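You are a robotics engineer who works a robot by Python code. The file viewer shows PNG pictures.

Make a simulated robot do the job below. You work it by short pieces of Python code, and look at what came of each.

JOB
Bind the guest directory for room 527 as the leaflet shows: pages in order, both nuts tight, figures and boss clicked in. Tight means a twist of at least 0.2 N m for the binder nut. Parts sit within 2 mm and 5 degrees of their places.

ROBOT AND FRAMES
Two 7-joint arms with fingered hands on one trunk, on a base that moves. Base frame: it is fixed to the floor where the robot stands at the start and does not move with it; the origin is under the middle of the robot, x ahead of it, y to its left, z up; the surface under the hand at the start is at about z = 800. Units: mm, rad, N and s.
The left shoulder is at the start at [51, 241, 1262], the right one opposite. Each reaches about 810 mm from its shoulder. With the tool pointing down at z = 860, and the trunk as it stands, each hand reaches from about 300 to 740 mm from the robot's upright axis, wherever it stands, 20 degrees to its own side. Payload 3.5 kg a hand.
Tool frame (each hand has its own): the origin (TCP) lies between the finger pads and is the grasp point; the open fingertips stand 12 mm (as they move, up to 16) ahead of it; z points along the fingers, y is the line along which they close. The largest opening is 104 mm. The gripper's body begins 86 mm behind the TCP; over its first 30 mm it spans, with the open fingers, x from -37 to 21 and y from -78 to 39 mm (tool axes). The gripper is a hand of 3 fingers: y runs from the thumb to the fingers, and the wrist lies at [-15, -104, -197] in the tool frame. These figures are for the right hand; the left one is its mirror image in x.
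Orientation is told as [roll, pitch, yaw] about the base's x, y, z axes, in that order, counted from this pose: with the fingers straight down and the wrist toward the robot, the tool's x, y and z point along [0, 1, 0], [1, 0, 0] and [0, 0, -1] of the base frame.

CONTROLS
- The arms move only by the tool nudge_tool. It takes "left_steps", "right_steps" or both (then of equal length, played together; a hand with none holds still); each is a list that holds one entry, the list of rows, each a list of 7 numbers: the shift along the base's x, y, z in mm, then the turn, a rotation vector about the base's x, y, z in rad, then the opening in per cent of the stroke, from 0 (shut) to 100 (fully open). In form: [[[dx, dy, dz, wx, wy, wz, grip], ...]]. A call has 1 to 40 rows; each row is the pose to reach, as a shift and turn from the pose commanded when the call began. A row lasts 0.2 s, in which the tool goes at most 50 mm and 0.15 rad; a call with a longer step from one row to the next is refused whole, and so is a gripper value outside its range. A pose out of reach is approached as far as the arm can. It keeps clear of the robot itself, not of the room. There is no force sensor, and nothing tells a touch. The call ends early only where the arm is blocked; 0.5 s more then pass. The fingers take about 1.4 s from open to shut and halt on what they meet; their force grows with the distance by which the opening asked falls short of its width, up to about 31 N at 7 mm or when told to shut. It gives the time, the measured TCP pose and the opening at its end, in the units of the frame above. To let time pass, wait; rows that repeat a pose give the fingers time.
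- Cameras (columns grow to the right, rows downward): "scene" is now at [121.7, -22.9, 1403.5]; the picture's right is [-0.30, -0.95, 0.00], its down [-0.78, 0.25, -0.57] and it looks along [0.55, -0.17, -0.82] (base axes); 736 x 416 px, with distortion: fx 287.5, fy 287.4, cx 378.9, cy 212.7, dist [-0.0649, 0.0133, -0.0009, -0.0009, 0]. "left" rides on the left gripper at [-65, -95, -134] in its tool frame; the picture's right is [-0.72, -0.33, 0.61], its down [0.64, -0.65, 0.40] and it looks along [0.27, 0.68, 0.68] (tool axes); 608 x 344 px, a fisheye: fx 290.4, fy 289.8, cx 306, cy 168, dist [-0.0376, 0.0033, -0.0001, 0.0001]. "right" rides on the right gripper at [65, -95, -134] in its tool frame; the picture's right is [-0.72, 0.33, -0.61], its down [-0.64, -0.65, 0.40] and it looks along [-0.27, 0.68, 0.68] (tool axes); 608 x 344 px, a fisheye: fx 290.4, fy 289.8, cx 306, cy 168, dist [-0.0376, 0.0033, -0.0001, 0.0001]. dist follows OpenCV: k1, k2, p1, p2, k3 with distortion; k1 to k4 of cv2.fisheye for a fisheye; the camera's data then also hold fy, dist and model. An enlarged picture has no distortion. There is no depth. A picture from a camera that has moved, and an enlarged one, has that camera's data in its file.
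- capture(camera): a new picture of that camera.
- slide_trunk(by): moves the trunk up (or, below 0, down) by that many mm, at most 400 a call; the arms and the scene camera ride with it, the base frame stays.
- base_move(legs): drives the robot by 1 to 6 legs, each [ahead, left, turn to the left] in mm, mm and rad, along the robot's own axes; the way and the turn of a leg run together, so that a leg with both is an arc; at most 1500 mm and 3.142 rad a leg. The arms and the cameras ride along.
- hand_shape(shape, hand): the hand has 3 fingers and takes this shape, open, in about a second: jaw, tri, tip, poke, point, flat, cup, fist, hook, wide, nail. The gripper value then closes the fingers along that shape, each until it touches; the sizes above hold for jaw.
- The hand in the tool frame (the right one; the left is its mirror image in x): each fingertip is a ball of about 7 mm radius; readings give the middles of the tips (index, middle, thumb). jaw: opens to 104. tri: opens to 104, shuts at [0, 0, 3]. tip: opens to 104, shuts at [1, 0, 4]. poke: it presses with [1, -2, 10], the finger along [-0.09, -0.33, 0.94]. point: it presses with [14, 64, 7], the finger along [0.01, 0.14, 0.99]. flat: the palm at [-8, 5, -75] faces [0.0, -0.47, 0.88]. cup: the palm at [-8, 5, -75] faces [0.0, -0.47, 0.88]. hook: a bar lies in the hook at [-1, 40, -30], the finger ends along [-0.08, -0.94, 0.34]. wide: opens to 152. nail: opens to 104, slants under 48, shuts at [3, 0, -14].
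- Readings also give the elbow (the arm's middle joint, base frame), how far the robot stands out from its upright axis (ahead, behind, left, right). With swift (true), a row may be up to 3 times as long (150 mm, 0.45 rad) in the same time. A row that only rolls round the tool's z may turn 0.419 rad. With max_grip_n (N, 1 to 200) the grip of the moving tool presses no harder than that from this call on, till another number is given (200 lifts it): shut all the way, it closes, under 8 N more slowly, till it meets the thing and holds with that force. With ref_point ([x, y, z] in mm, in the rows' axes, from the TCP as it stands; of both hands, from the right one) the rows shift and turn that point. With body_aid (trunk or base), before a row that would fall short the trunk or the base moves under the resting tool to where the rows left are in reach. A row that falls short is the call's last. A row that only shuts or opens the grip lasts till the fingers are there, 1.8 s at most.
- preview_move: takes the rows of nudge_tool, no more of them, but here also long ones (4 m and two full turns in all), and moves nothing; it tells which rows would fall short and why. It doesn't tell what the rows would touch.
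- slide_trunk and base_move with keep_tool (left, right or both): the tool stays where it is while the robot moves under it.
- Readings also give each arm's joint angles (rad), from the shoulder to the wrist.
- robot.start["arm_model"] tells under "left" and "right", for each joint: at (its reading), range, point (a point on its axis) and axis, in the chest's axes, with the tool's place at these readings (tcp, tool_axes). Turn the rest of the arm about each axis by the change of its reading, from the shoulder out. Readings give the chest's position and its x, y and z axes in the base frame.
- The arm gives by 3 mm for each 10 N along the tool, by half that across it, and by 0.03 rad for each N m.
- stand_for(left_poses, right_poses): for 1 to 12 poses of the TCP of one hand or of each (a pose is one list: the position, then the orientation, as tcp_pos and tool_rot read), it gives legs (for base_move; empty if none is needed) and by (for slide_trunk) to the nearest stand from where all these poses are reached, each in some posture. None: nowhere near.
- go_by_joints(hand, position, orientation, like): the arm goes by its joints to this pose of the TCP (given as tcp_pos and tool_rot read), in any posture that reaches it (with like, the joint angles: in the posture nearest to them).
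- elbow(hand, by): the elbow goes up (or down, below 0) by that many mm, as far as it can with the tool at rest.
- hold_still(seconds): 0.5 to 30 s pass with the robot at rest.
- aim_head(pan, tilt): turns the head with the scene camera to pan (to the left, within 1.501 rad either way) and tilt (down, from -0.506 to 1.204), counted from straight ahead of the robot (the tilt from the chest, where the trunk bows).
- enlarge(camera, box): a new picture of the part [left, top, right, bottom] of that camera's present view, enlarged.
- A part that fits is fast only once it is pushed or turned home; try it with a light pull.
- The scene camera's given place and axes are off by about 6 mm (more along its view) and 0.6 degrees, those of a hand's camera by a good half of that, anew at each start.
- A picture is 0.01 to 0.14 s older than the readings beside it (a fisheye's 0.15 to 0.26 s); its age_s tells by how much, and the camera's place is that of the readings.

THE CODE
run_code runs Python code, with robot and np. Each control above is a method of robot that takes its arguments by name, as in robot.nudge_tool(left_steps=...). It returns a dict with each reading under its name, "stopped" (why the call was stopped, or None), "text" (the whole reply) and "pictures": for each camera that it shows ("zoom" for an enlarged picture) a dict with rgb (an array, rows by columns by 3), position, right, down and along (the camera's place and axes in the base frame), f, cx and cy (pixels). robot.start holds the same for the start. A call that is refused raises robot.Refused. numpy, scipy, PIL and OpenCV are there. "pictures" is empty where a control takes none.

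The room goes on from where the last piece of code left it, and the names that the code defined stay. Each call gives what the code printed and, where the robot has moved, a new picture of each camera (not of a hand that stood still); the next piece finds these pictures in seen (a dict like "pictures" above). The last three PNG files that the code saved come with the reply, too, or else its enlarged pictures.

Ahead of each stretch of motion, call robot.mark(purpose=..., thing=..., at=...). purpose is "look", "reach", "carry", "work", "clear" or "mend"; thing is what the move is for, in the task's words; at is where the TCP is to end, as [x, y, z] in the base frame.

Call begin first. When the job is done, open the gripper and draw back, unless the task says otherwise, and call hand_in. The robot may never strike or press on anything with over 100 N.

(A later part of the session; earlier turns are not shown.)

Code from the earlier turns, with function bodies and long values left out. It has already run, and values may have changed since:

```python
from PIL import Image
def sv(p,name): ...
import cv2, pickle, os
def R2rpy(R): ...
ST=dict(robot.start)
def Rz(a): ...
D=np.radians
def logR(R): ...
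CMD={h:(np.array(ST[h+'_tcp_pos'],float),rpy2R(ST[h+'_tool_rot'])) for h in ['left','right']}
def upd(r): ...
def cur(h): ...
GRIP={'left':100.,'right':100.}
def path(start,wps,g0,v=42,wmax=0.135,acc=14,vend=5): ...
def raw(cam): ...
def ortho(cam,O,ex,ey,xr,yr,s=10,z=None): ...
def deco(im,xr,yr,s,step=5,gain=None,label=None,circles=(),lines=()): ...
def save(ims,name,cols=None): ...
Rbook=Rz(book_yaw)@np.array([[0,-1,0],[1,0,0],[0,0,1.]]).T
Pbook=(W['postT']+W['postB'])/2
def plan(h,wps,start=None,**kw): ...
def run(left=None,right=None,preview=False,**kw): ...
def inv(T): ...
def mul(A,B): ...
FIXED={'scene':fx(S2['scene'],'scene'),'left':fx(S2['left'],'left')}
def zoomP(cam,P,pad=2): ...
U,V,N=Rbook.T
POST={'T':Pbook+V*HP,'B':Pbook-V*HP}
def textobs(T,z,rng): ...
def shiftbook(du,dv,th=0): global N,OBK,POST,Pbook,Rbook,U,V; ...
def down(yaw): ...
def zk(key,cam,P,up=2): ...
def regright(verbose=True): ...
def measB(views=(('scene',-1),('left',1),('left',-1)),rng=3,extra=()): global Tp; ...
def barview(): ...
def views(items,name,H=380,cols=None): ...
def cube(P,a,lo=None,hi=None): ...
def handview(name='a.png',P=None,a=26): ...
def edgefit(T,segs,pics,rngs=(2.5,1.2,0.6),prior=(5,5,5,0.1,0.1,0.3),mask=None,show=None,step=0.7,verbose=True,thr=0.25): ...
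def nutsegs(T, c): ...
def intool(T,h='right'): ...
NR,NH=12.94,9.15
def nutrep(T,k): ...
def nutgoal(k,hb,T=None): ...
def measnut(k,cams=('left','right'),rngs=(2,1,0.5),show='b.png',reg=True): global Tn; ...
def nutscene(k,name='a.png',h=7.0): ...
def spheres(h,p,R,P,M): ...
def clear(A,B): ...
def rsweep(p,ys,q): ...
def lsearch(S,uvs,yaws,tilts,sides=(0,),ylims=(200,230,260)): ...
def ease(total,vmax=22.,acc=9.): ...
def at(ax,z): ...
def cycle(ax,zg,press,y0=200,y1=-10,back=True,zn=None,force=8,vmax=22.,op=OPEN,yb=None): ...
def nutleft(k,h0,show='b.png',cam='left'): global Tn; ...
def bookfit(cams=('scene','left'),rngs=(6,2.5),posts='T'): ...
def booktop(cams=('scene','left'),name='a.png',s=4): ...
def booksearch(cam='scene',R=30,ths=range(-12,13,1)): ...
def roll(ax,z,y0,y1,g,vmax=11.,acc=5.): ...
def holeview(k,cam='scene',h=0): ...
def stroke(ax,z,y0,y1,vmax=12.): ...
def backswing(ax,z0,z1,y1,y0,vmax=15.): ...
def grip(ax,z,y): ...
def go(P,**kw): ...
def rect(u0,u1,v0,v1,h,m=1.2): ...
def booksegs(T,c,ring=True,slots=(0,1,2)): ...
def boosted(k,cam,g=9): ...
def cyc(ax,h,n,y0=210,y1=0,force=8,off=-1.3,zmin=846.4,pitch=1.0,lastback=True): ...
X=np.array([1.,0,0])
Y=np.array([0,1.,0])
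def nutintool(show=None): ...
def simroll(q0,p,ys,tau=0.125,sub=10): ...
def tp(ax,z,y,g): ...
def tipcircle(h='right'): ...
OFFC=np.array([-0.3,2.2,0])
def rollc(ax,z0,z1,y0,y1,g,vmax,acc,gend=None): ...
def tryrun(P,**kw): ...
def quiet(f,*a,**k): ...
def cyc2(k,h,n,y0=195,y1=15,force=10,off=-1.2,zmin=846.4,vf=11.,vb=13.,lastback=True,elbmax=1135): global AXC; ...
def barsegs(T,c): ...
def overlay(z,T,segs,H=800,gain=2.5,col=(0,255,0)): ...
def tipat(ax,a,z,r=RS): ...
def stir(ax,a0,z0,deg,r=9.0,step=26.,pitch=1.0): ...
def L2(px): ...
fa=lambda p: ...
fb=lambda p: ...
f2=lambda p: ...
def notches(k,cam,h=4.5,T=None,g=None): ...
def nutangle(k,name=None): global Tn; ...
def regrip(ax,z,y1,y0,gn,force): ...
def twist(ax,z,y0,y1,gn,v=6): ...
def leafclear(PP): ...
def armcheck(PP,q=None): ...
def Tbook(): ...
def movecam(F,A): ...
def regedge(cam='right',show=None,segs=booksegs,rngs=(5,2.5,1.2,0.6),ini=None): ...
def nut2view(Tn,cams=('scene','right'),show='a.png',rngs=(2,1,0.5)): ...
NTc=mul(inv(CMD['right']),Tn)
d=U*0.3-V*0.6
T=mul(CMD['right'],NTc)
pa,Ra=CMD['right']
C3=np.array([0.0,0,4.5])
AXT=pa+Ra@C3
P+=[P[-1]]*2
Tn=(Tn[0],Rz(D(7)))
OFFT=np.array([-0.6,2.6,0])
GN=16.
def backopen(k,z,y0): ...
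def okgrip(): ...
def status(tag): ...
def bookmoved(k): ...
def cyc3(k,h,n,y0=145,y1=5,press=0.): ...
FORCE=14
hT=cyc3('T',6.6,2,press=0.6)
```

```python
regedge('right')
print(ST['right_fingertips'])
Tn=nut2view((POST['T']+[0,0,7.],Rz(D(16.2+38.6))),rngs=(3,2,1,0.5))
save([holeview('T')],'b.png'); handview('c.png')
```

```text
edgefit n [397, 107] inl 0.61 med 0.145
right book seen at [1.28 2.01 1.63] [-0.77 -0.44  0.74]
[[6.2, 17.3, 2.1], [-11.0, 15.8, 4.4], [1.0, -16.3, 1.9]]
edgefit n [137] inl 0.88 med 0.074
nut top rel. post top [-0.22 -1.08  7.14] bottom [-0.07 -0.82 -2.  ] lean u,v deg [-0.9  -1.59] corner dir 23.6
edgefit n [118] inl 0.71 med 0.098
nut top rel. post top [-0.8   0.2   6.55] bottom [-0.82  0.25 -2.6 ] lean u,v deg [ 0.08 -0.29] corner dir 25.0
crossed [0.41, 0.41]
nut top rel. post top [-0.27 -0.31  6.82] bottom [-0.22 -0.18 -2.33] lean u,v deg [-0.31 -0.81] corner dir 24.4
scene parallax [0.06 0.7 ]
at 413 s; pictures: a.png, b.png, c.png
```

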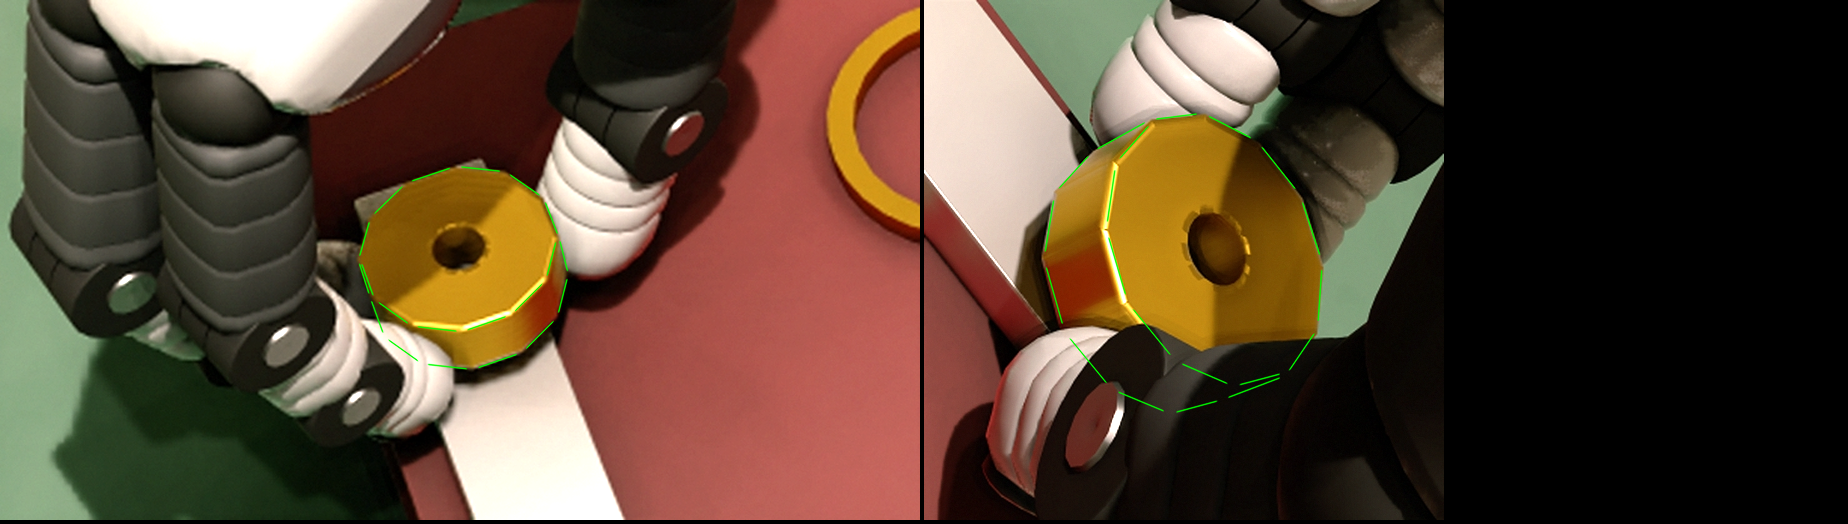

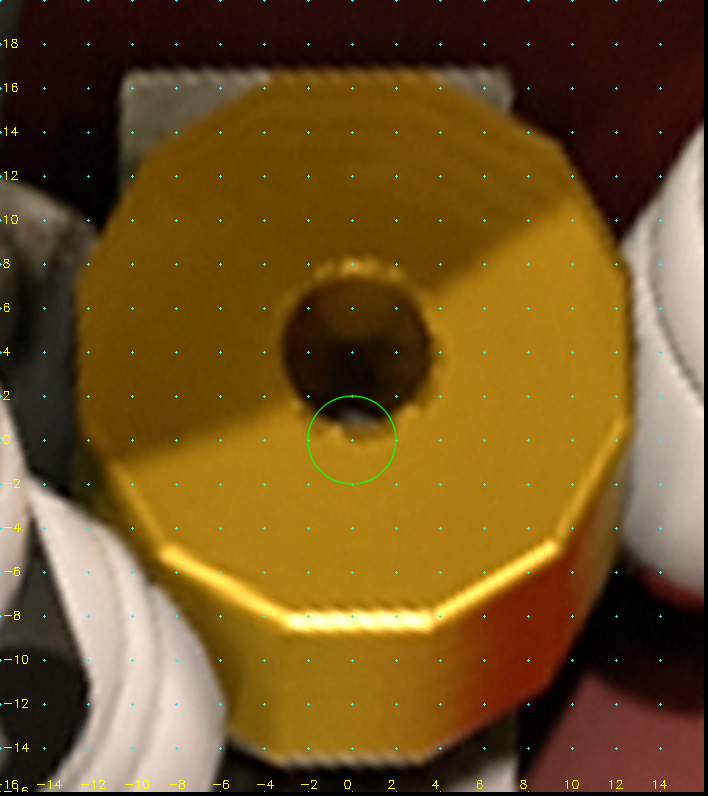

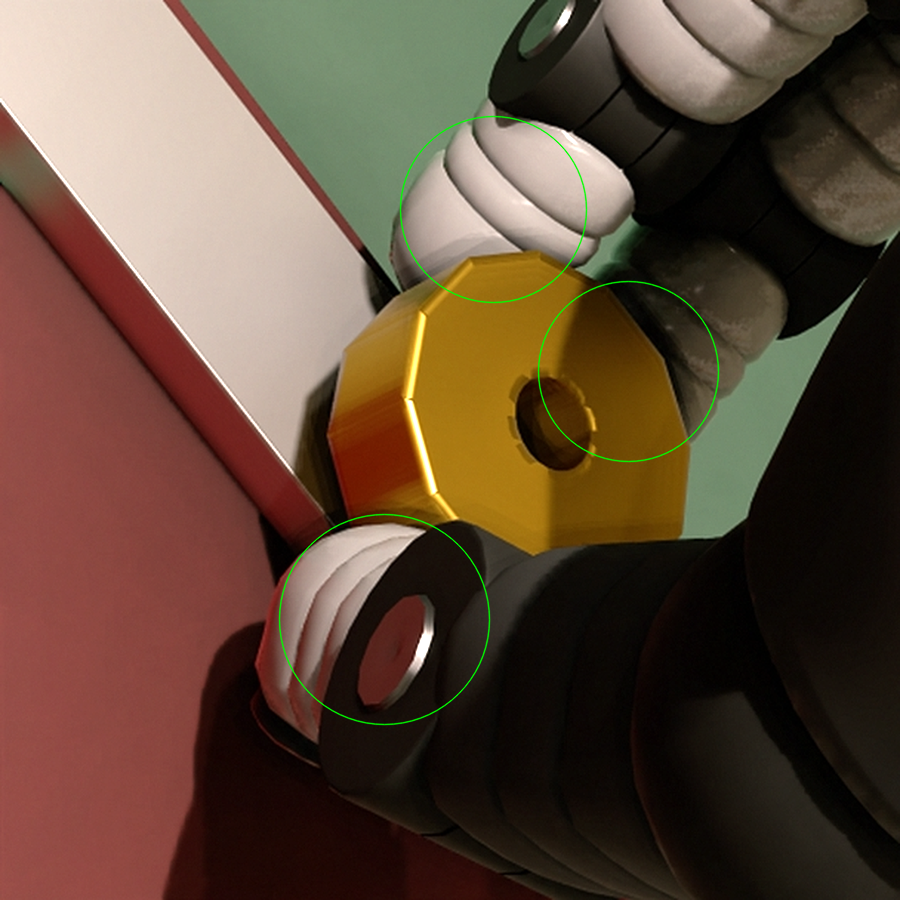

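```python
FIXED.pop('right',None)
def backopen(k,z,y0):
    ax=POST[k]+OFFT; pa,Ra=CMD['right']; y1=np.degrees(R2rpy(Ra)[2]); zu=max(z+1.5,856.)
    P=[(pa+[0,0,0.6],Ra,38),(pa+[0,0,1.5],Ra,38),(at(pa,zu),Ra,38),tp(ax,zu,y1+5,38)]+rollc(ax,zu,zu,y1+5,y0,38,12,6,33); P+=[tp(ax,z,y0,33)]*2+[tp(ax,z,y0,GN)]*4
    return quiet(go,P,max_grip_n=FORCE)
z=CMD['right'][0][2]
P=[tp(POST['T']+OFFT,z-1.3,143,GN)]+rollc(POST['T']+OFFT,z-1.3,z-1.6,143,5,GN,9,4.5); quiet(go,P+[P[-1]]); status('turn'); bookmoved('T')
Tn=(Tn[0],Rz(D(5))); nutleft('T',6.4,None); save([boosted('T','left',4),nutangle('T')],'a.png')
```

```text
turn t 416.8 w 16.2 centre [-3.   0.8] thumb x -0.1 yaw err 4 elb z 1028.5 err [2.8 3.8 1.3]
  book [0. 0.] 0.0
edgefit n [72] inl 0.78 med 0.102
nut top rel. post top [ 2.05 -0.63  2.95] bottom [ 2.01 -0.54 -6.2 ] lean u,v deg [ 0.26 -0.56] corner dir 0.3
height if centred 5.71 across [ 0.39 -1.18]
corner rel. book 15.3 quality 0.44 nut in tool [-9.1  2.9 -1. ]
at 417 s; pictures: scene, right, a.png
```

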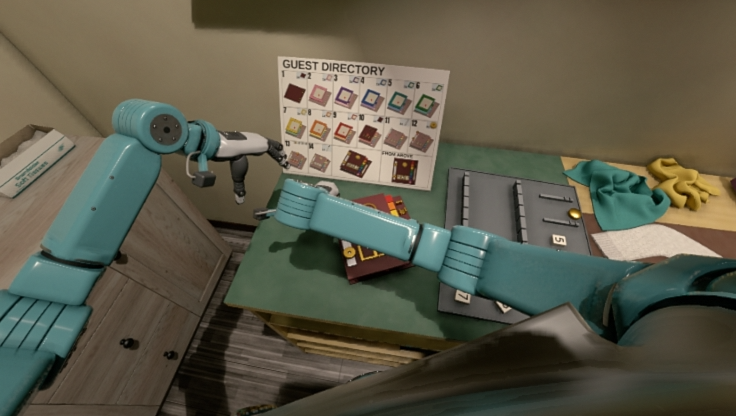

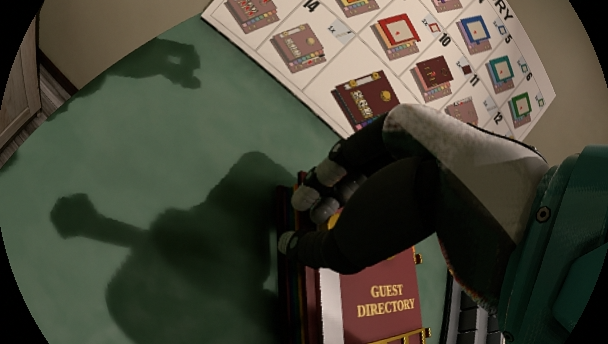

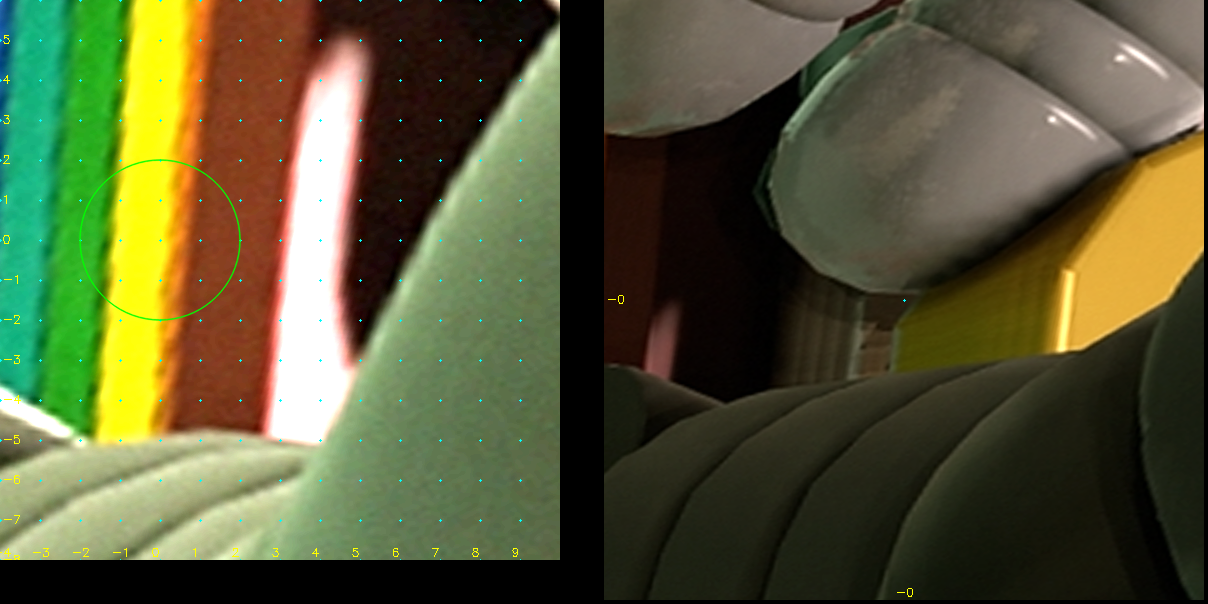

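```python
r=upd(robot.hold_still(seconds=0.5)); print(ST['right_fingertips'])
booksearch(cam='left',R=40,ths=range(-14,8,1)); bookfit(cams=('left','scene'),rngs=(3,2))
pt_=cur('right')[0]; print('T in tool',(POST['T']-pt_)@cur('right')[1])
z=zoomP('left',cube(pt_+[3,-8,-8],30,-14,10)); Image.fromarray(deco(cv2.resize(z['rgb'],None,fx=1.6,fy=1.6,interpolation=cv2.INTER_CUBIC),(0,1),(0,1),1,5,gain=2.5)).save('a.png')
handview('b.png',a=30); sv(raw('left'),'c.png')
```

```text
[[5.8, 15.4, 3.7], [-10.4, 15.0, 2.9], [-0.1, -16.0, 2.8]]
search 0.2 -9 [-35.3   12.94   0.  ]
too few 0
T in tool [25.01 -6.23  3.67]
at 417 s; pictures: scene, a.png, b.png, c.png
```

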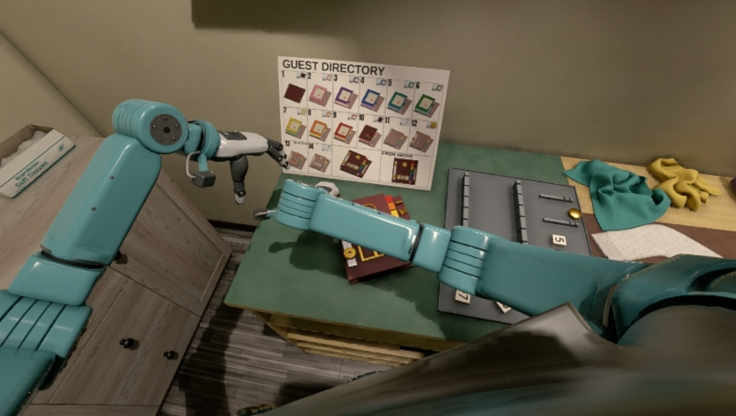

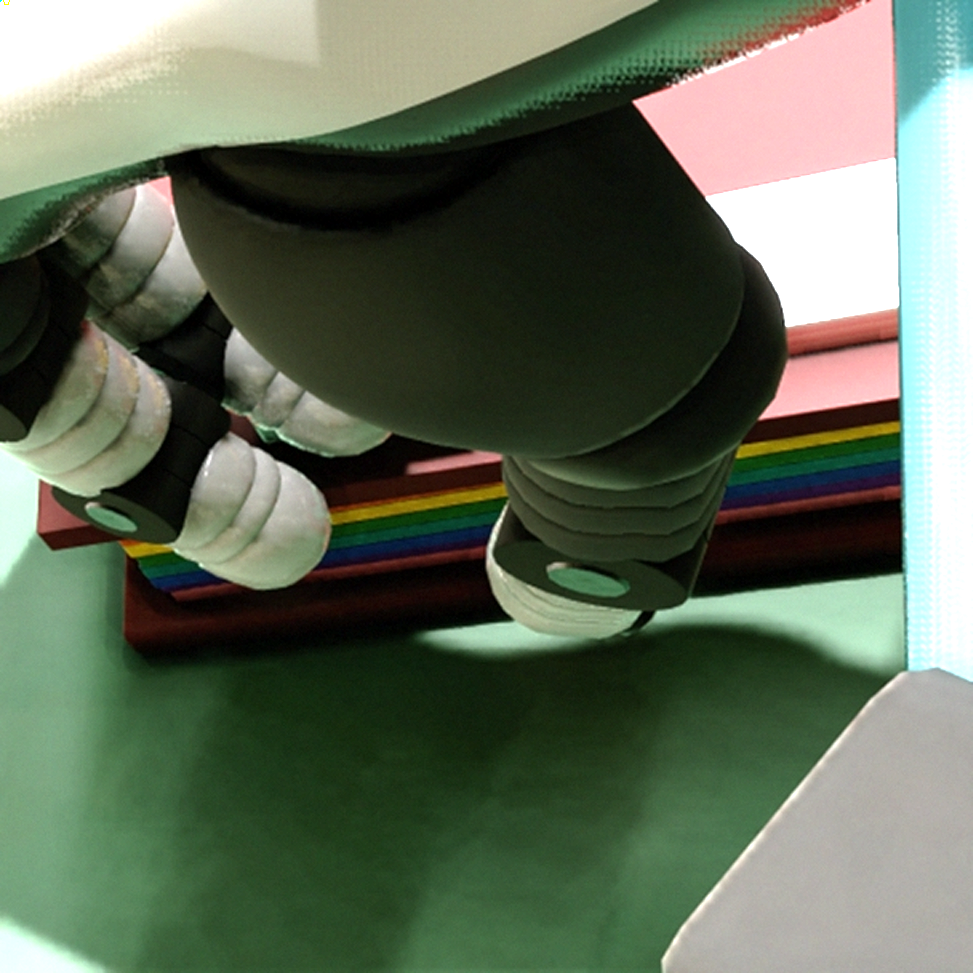

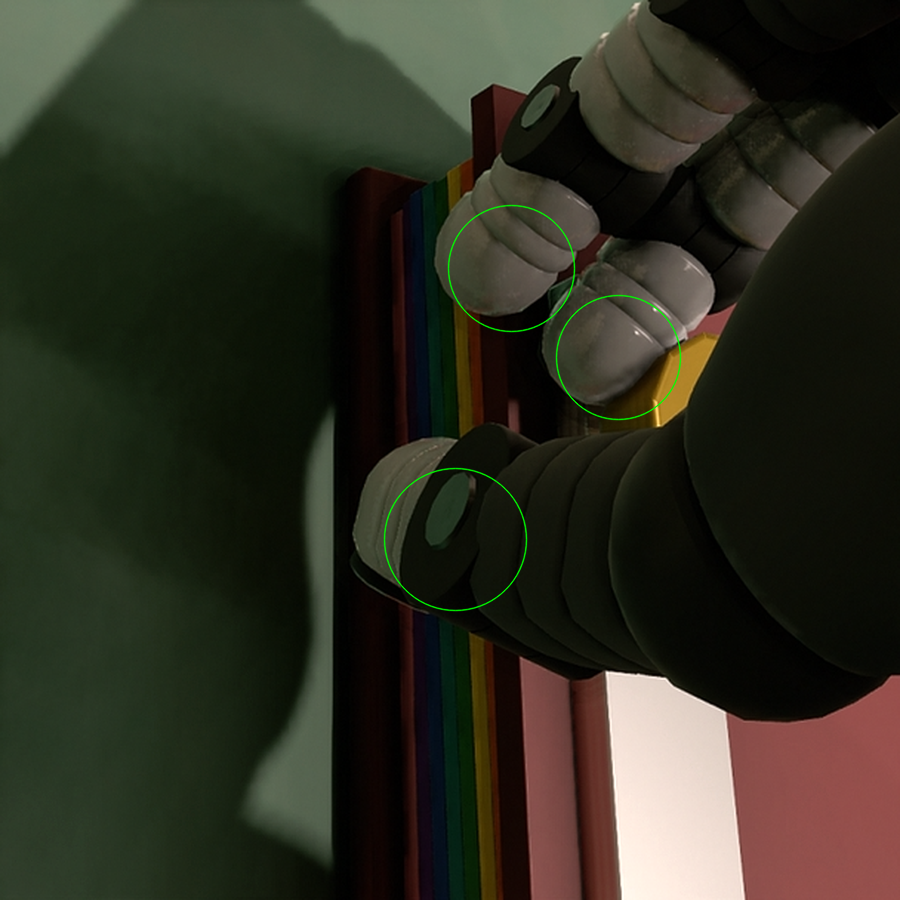

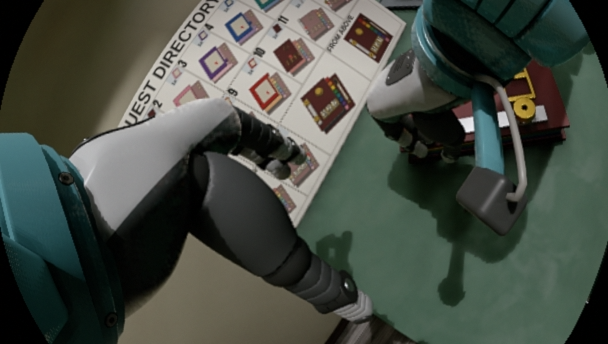

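```python
shiftbook(*((Rz(D(9))@Rbook).T@(-(Rz(D(9))@Rbook)@np.array([-35.3,12.94,0])))[:2]@np.eye(2)*0,0)
Rold=Rz(D(9))@Rbook; Pold=Pbook-Rold@np.array([-35.3,12.94,0]); d=(Pold-Pbook)@Rbook; shiftbook(d[0],d[1],D(9)); print(Pbook,POST)
pa,Ra=CMD['right']; guess=pa+Ra@[-24,2,0]
tgt=at(guess,882.); Rg=down(135)
rows=plan('right',[dict(p=pa+[-2,3,28],R=Ra,g=25,r=10,v=14),dict(p=tgt,R=Rg,g=40)],vend=3); rows+=[rows[-1]]
robot.mark(purpose='mend',thing='second binder nut',at=[float(x) for x in tgt])
r=run(right=rows)
booksearch(cam='scene',R=40,ths=range(-14,8,1)); bookfit(cams=('left','scene'),rngs=(3,2))
save([deco(ortho('scene',np.array([0,0,803.]),-Y,X,(-400,150),(330,760),2.2),(-400,150),(330,760),2.2,50)],'a.png')
```

```text
[457.16 105.42 848.58] {'T': array([496.21, 136.49, 848.58]), 'B': array([418.11,  74.36, 848.58])}
right t 421.9 tcp [498.8 116.2 880.4] err [-0.84  0.35 -1.6 ] mrad [ 3. -1. -2.] w 39.9 q [ 1.06  0.3  -1.1   1.1   1.54 -1.24 -1.18] elb [487.1, -207.3, 1106.1] chestz 1264.2 stop None
search 0.91 -5 [22.94 -4.24  0.  ]
14 du,dv,deg [0.13 0.4 ] -0.36 res [0.31 0.24 0.21 0.2  0.28 0.64 0.1  0.12 0.17 0.17 0.25 0.37 0.15 0.64]
14 du,dv,deg [-0.02  0.03] -0.01 res [0.28 0.2  0.2  0.19 0.29 0.52 0.11 0.15 0.17 0.14 0.22 0.34 0.13 0.61]
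Pbook [468.54  84.97 848.58] yaw 33.13 B [426.75  57.69 848.58] T [510.32 112.24 848.58]
at 422 s; pictures: scene, right, a.png
```

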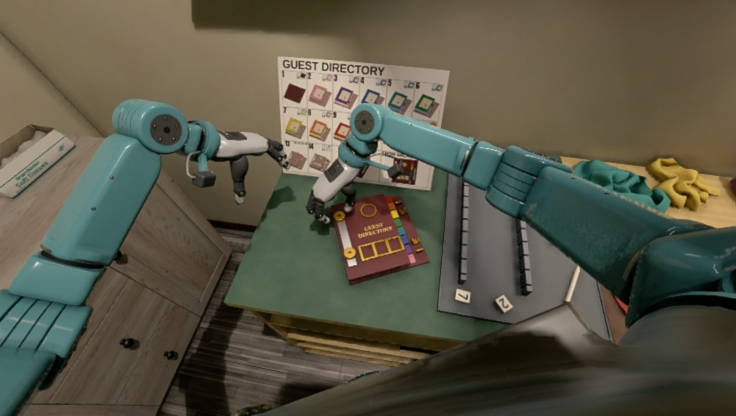

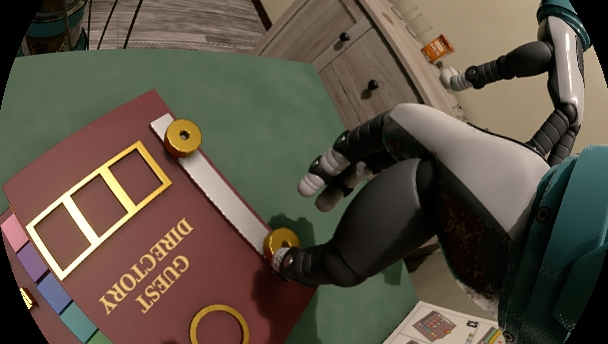

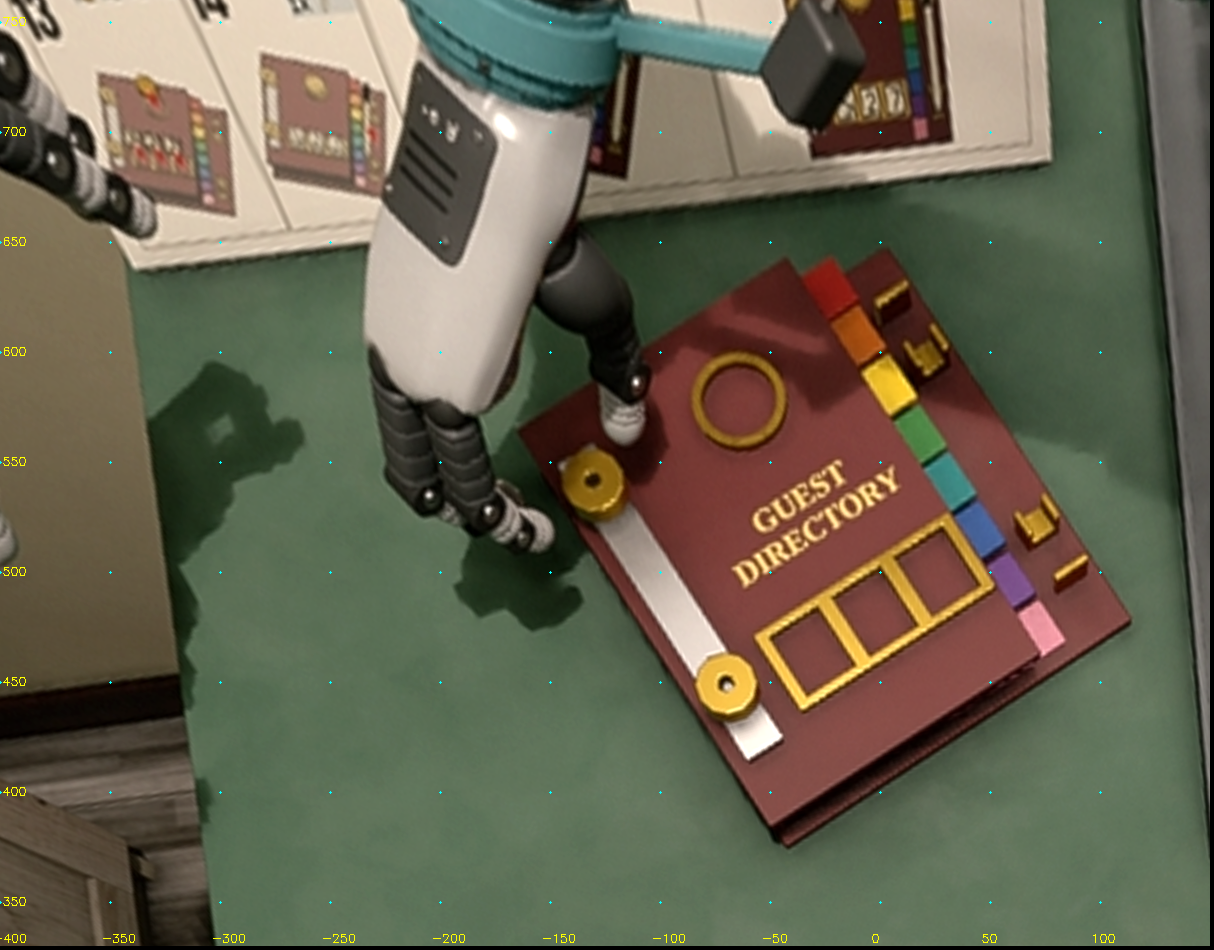

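```python
import inspect
FIXED.pop('right',None)
print(list(FIXED))
ims=[raw(c)['rgb'] for c in ('scene','left','right')]
ims=[np.array(Image.fromarray(i).resize((int(i.shape[1]*520/i.shape[0]),520),Image.LANCZOS)) for i in ims]
save(ims,'a.png',cols=2)
views([('scene',cube(POST['T']+[0,0,0],22,-14,12)),('left',cube(POST['T'],22,-14,12)),('right',cube(POST['T'],22,-14,12)),('scene',cube(POST['B'],22,-14,12)),('left',cube(POST['B'],22,-14,12))],'b.png',H=520,cols=3)
```

```text
['scene', 'left']
at 422 s; pictures: a.png, b.png
```

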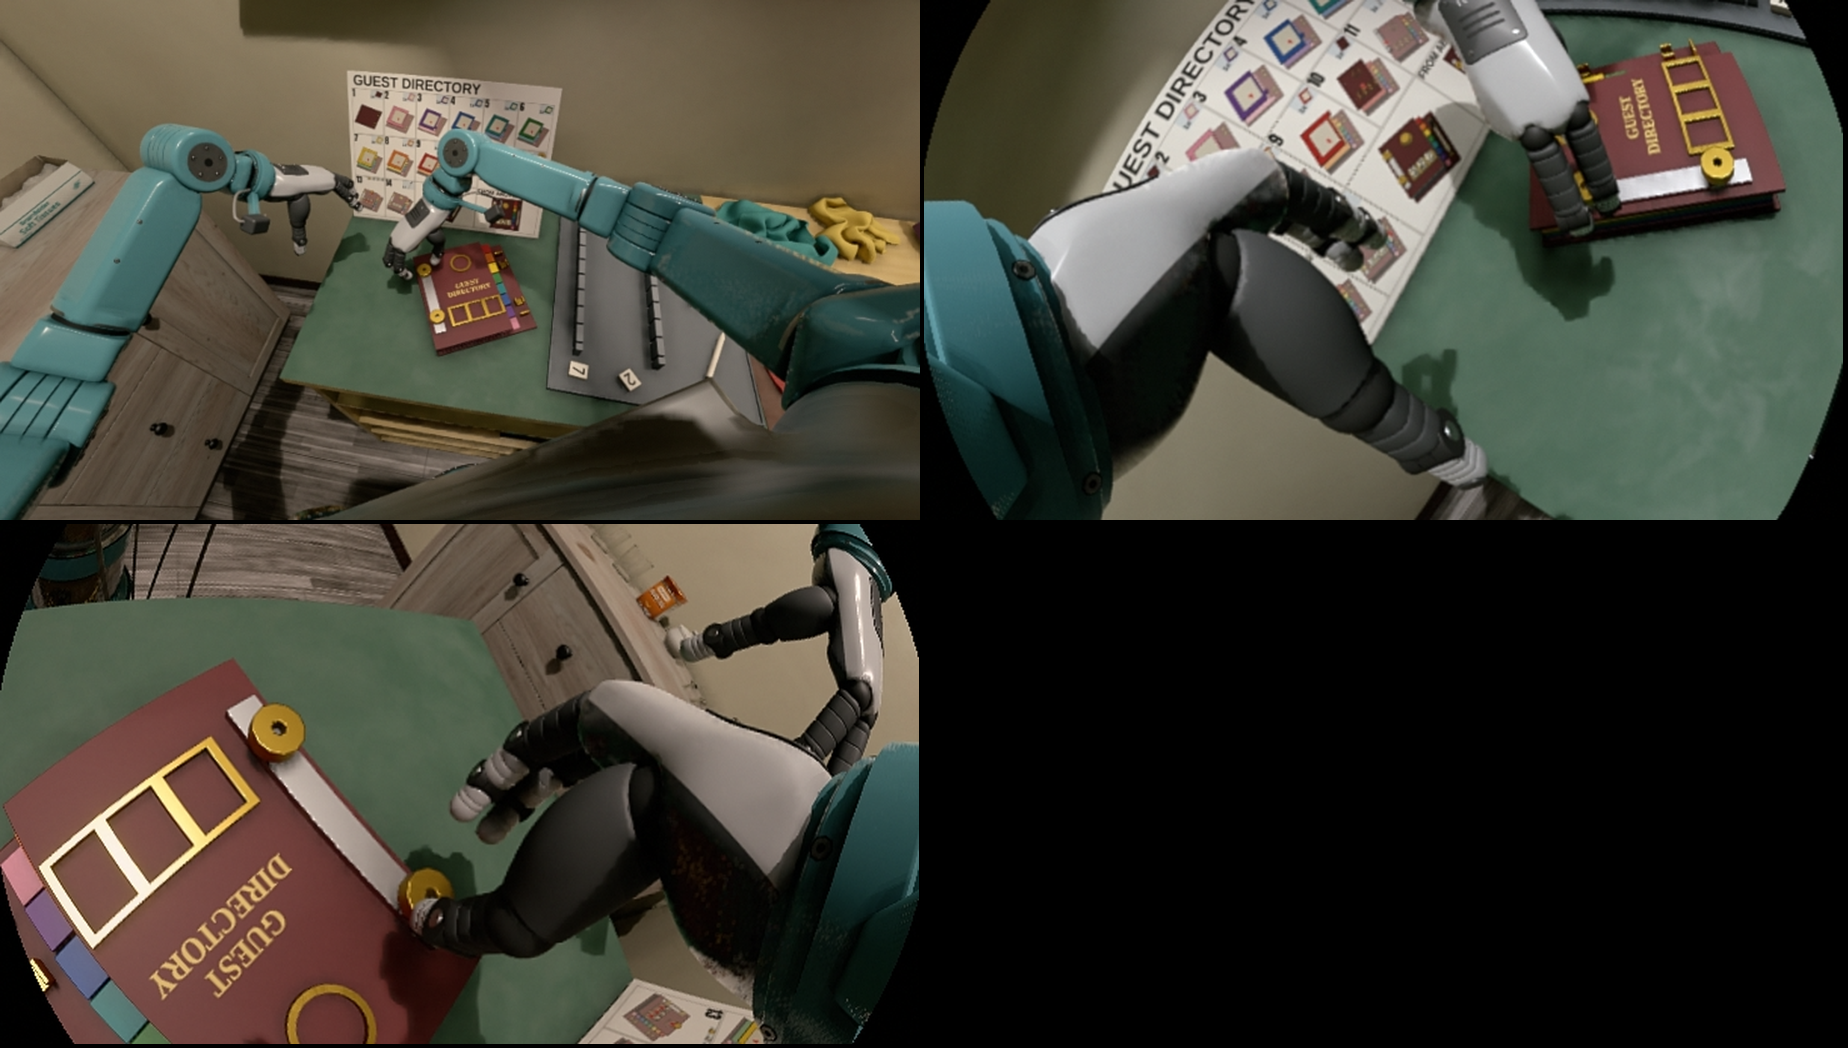

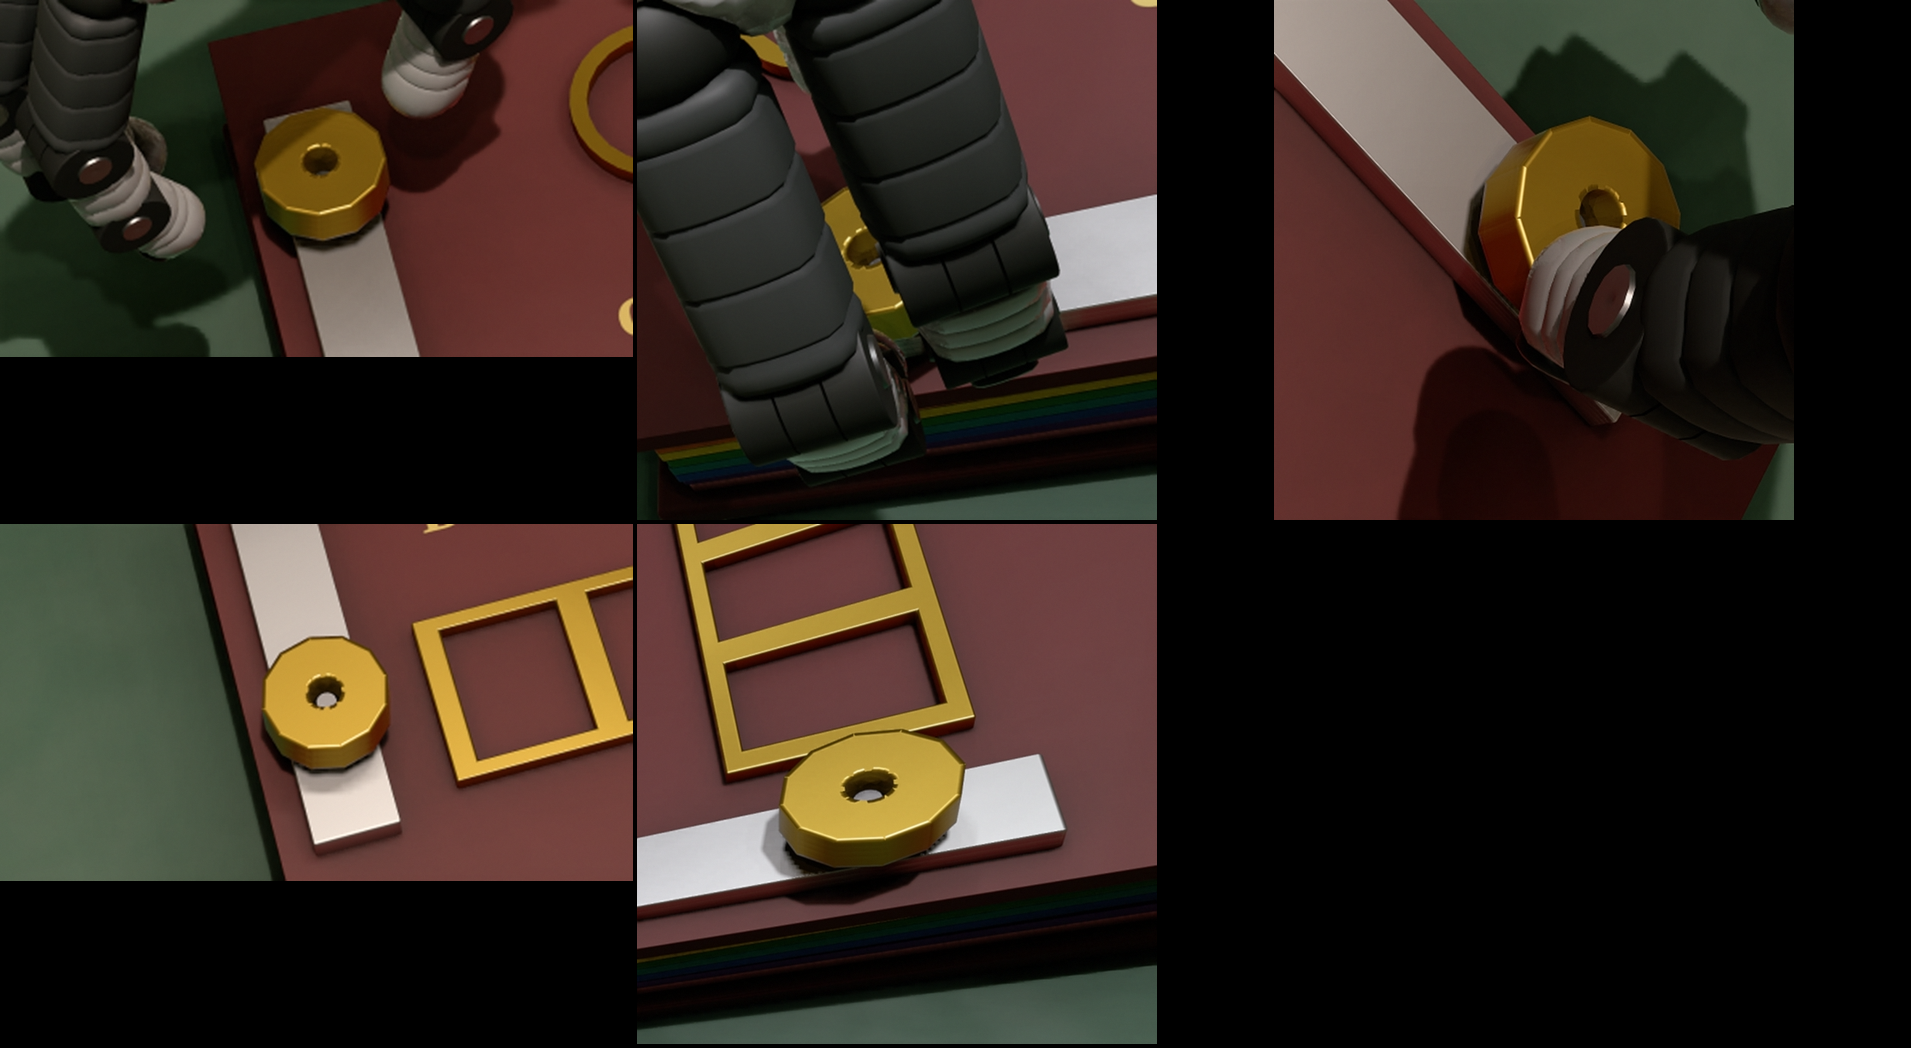

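```python
print(Pbook, POST)
bookfit(cams=('scene',),rngs=(3,1.5))
print(NR,NH)
hT=nutleft('T',6.8,show='a.png',cam='scene'); TnT=Tn
hB=nutleft('B',4.3,show='b.png',cam='left'); TnB=Tn
hB2=nutleft('B',4.3,show=None,cam='scene')
save([holeview('T','scene',6.8),holeview('B','scene',4.3)],'c.png')
```

```text
[468.54  84.97 848.58] {'T': array([510.32, 112.24, 848.58]), 'B': array([426.75,  57.69, 848.58])}
8 du,dv,deg [-0.13 -0.07] -0.02 res [0.2  0.2  0.06 0.03 0.06 0.18 0.1  0.51]
8 du,dv,deg [ 0.03 -0.01] -0.01 res [0.2  0.19 0.07 0.03 0.06 0.17 0.06 0.49]
Pbook [468.41  85.01 848.58] yaw 33.11 B [426.61  57.75 848.58] T [510.21 112.26 848.58]
12.94 9.15
edgefit n [146] inl 0.95 med 0.009
nut top rel. post top [-0.3  -2.8   9.28] bottom [-0.3  -2.59  0.13] lean u,v deg [ 0.02 -1.29] corner dir 18.5
height if centred 5.3 across [-0.13  0.01]
edgefit n [138] inl 0.97 med 0.039
nut top rel. post top [ 0.27 -0.07  4.35] bottom [ 0.3 -0.  -4.8] lean u,v deg [-0.16 -0.42] corner dir 4.1
height if centred 4.74 across [-0.   -0.01]
edgefit n [146] inl 0.89 med 0.043
nut top rel. post top [0.36 0.51 1.74] bottom [ 0.16  0.59 -7.4 ] lean u,v deg [ 1.25 -0.48] corner dir 4.9
height if centred 2.78 across [ 0.31 -0.03]
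scene parallax [0.04 0.71]
scene parallax [0.04 0.52]
at 422 s; pictures: a.png, b.png, c.png
```

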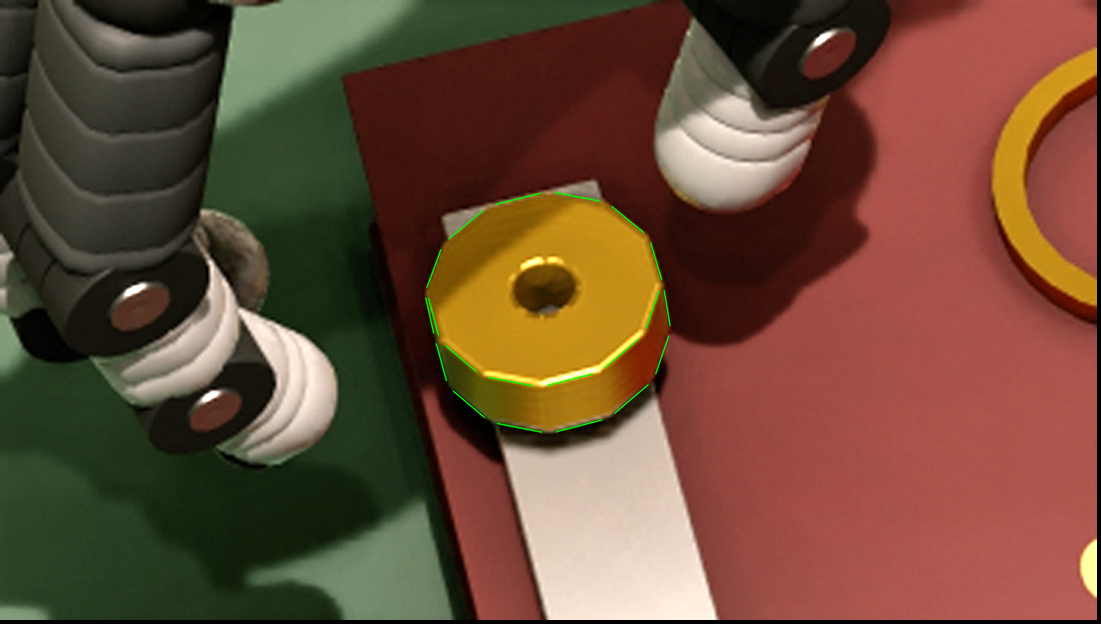

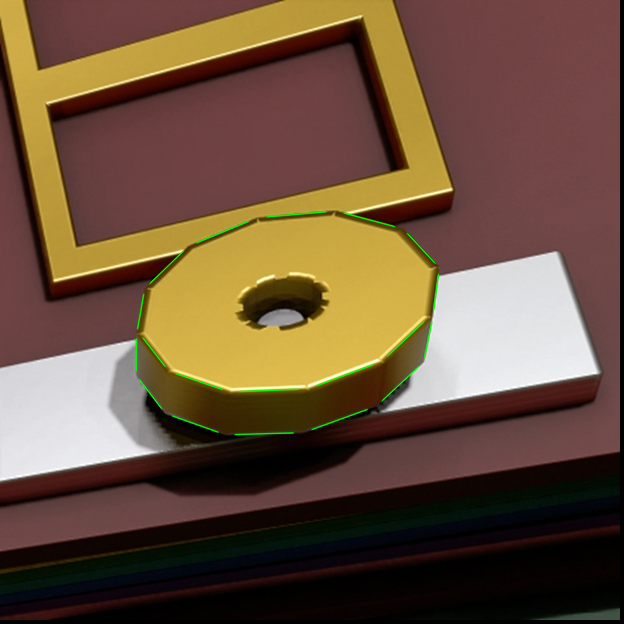

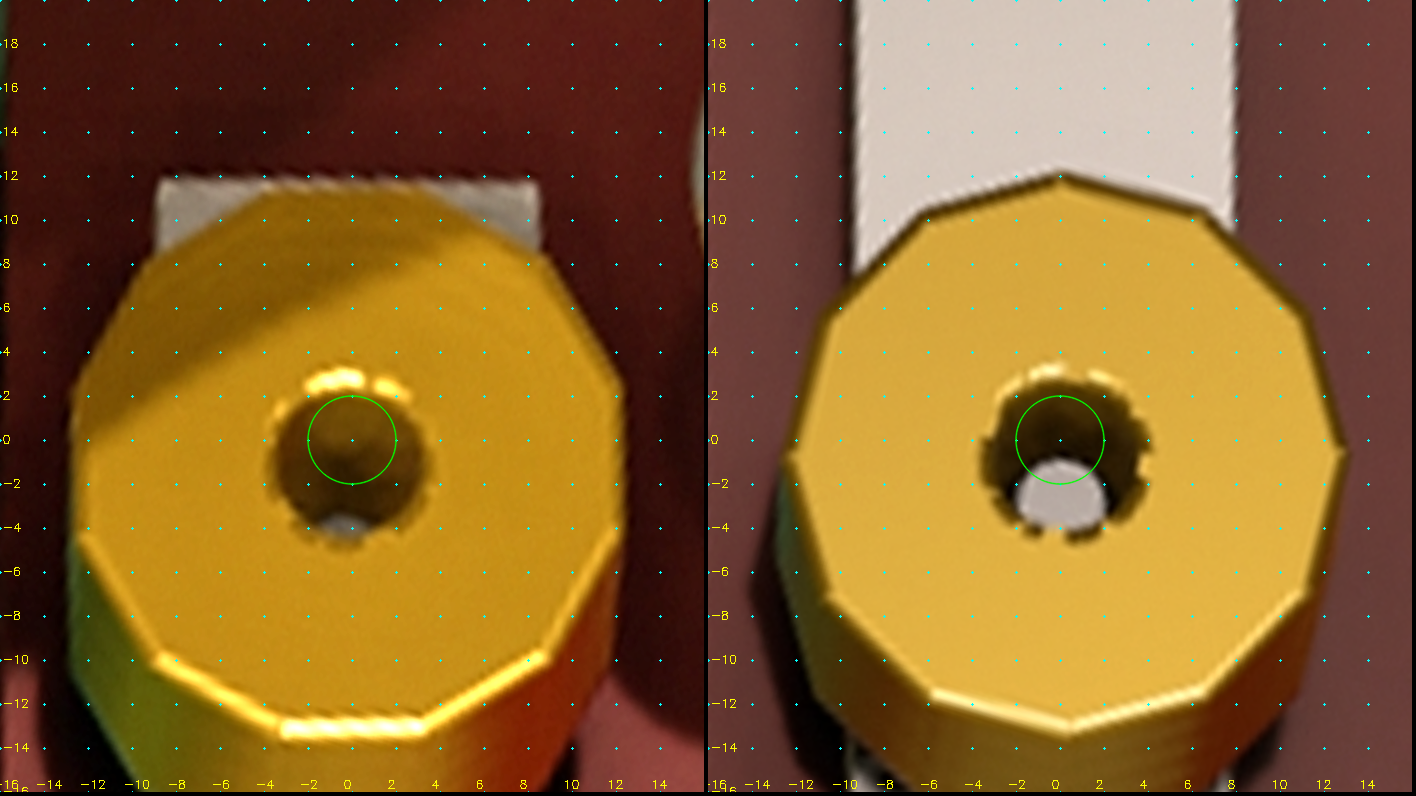

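```python
DZ=3.0
def axis(k): return POST[k]+(OFFT if k=='T' else OFFC)
def zof(h): return 848.6+h+DZ
robot.mark(purpose='reach',thing='far binder nut',at=[float(x) for x in at(axis('T'),zof(6.5))])
ax=axis('T'); z=zof(6.5)
p1,R1,_=tp(ax,z+10,145,34); p2,R2,_=tp(ax,z,145,33)
P=path(CMD['right'],[dict(p=p1,R=R1,g=34,r=4),dict(p=p2,R=R2,g=33,v=6)],GRIP['right'],v=16)
P+=[P[-1]]*2
armcheck(P)
go(P)
print(ST['right_fingertips']); T_=nutintool(show='a.png')
handview('b.png')
```

```text
left clear 67 leaflet 132 ik err 0.0 max joint speed 0.8 min|q6| 1.28 q end [ 1.09  0.19 -1.11  0.83  1.6  -1.34 -1.5 ] elbow [ 473. -174. 1112.]
right t 423.2 tcp [510.3 113.9 856.5] err [ 0.98 -0.55 -1.6 ] mrad [ 1.  0. -5.] w 35.1 q [ 1.09  0.18 -1.1   0.82  1.59 -1.33 -1.5 ] elb [472.3, -176.4, 1110.1] chestz 1264.2 stop None
[[6.3, 25.1, 4.8], [-11.1, 24.7, 3.6], [-0.5, -25.2, 2.4]]
edgefit n [140] inl 0.73 med 0.08
in tool [ 0.61 -0.18 -0.46] tilt(deg) about tool x,y [0.96 1.57] corner dir -11.8
at 423 s; pictures: scene, right, a.png, b.png
```

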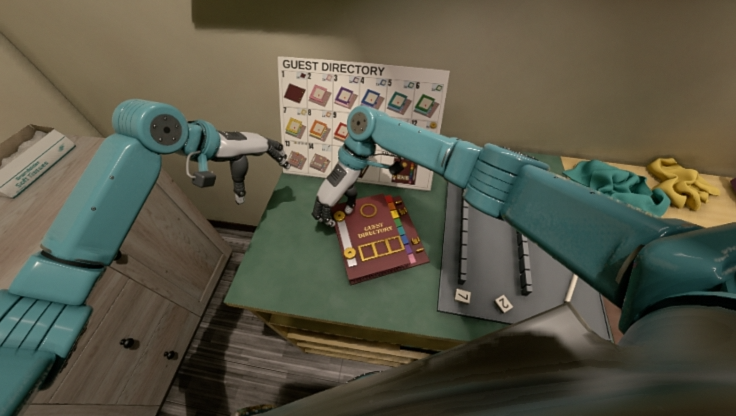

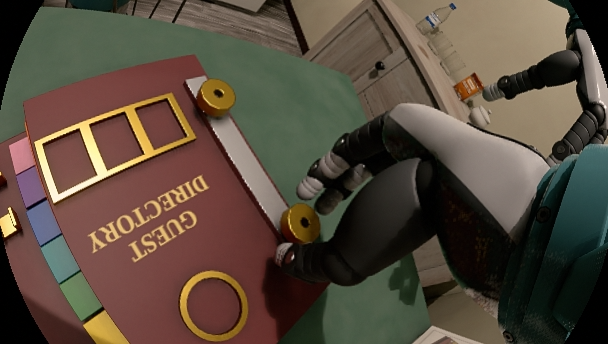

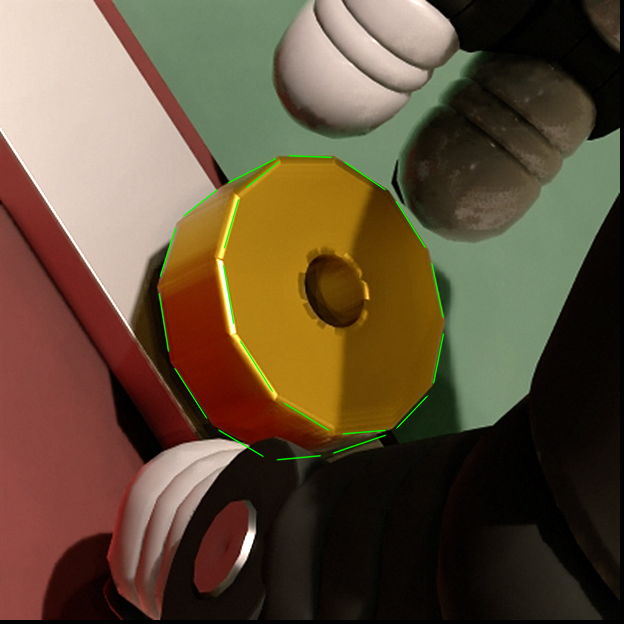

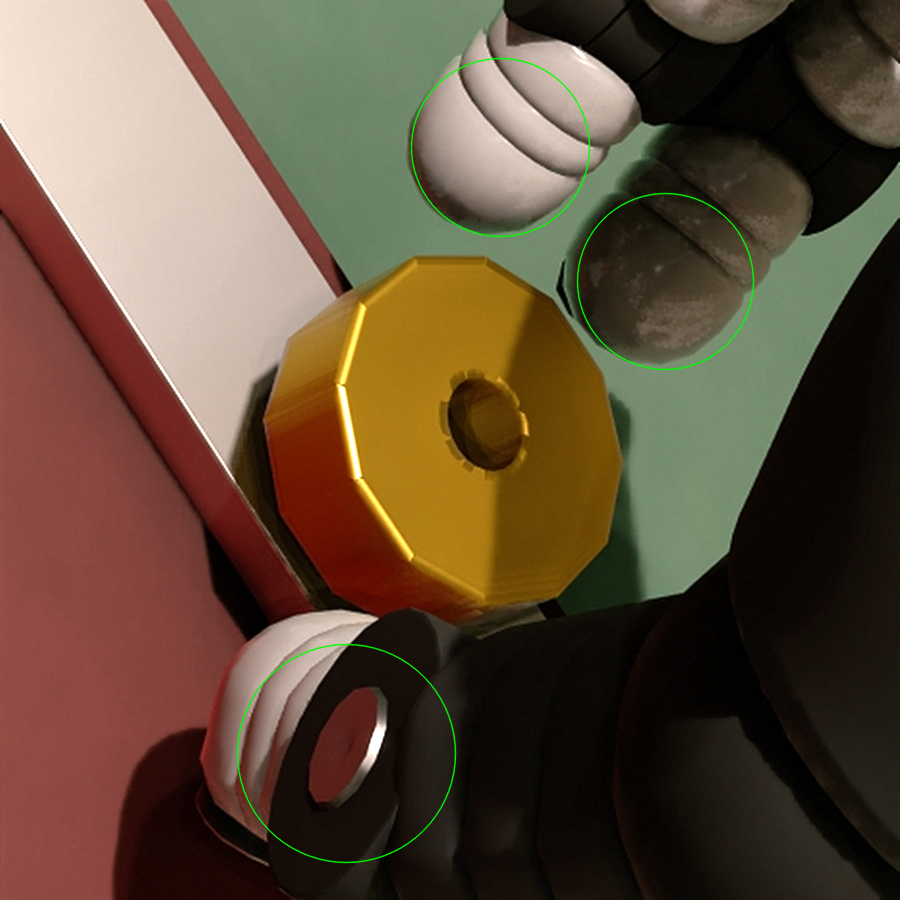

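```python
robot.mark(purpose='work',thing='far binder nut',at=[float(x) for x in at(ax,z)])
quiet(go,[tp(ax,z,145,GN)]*4,max_grip_n=FORCE); status('grip'); print(ST['right_fingertips'])
if okgrip():
    P=rollc(ax,z-0.3,z-1.2,145,75,GN,9,4.5); quiet(go,P+[P[-1]]); status('half'); print(ST['right_fingertips'])
    handview('b.png')
    bookmoved('T')
```

```text
grip t 425.3 w 18.3 centre [-0.4 -0.4] thumb x -0.2 yaw err -5 elb z 1110.1 err [ 1.  -0.5 -1.5]
[[6.5, 16.1, 3.6], [-11.2, 13.8, 4.4], [-0.2, -18.2, 2.5]]
half t 427.8 w 18.1 centre [-0.4 -0.4] thumb x -0.2 yaw err 4 elb z 1063.8 err [-1.   0.2  0. ]
[[6.5, 16.1, 3.6], [-11.2, 13.8, 4.4], [-0.2, -18.2, 2.5]]
  book [0.4 0.1] 0.0
at 428 s; pictures: scene, right, b.png
```

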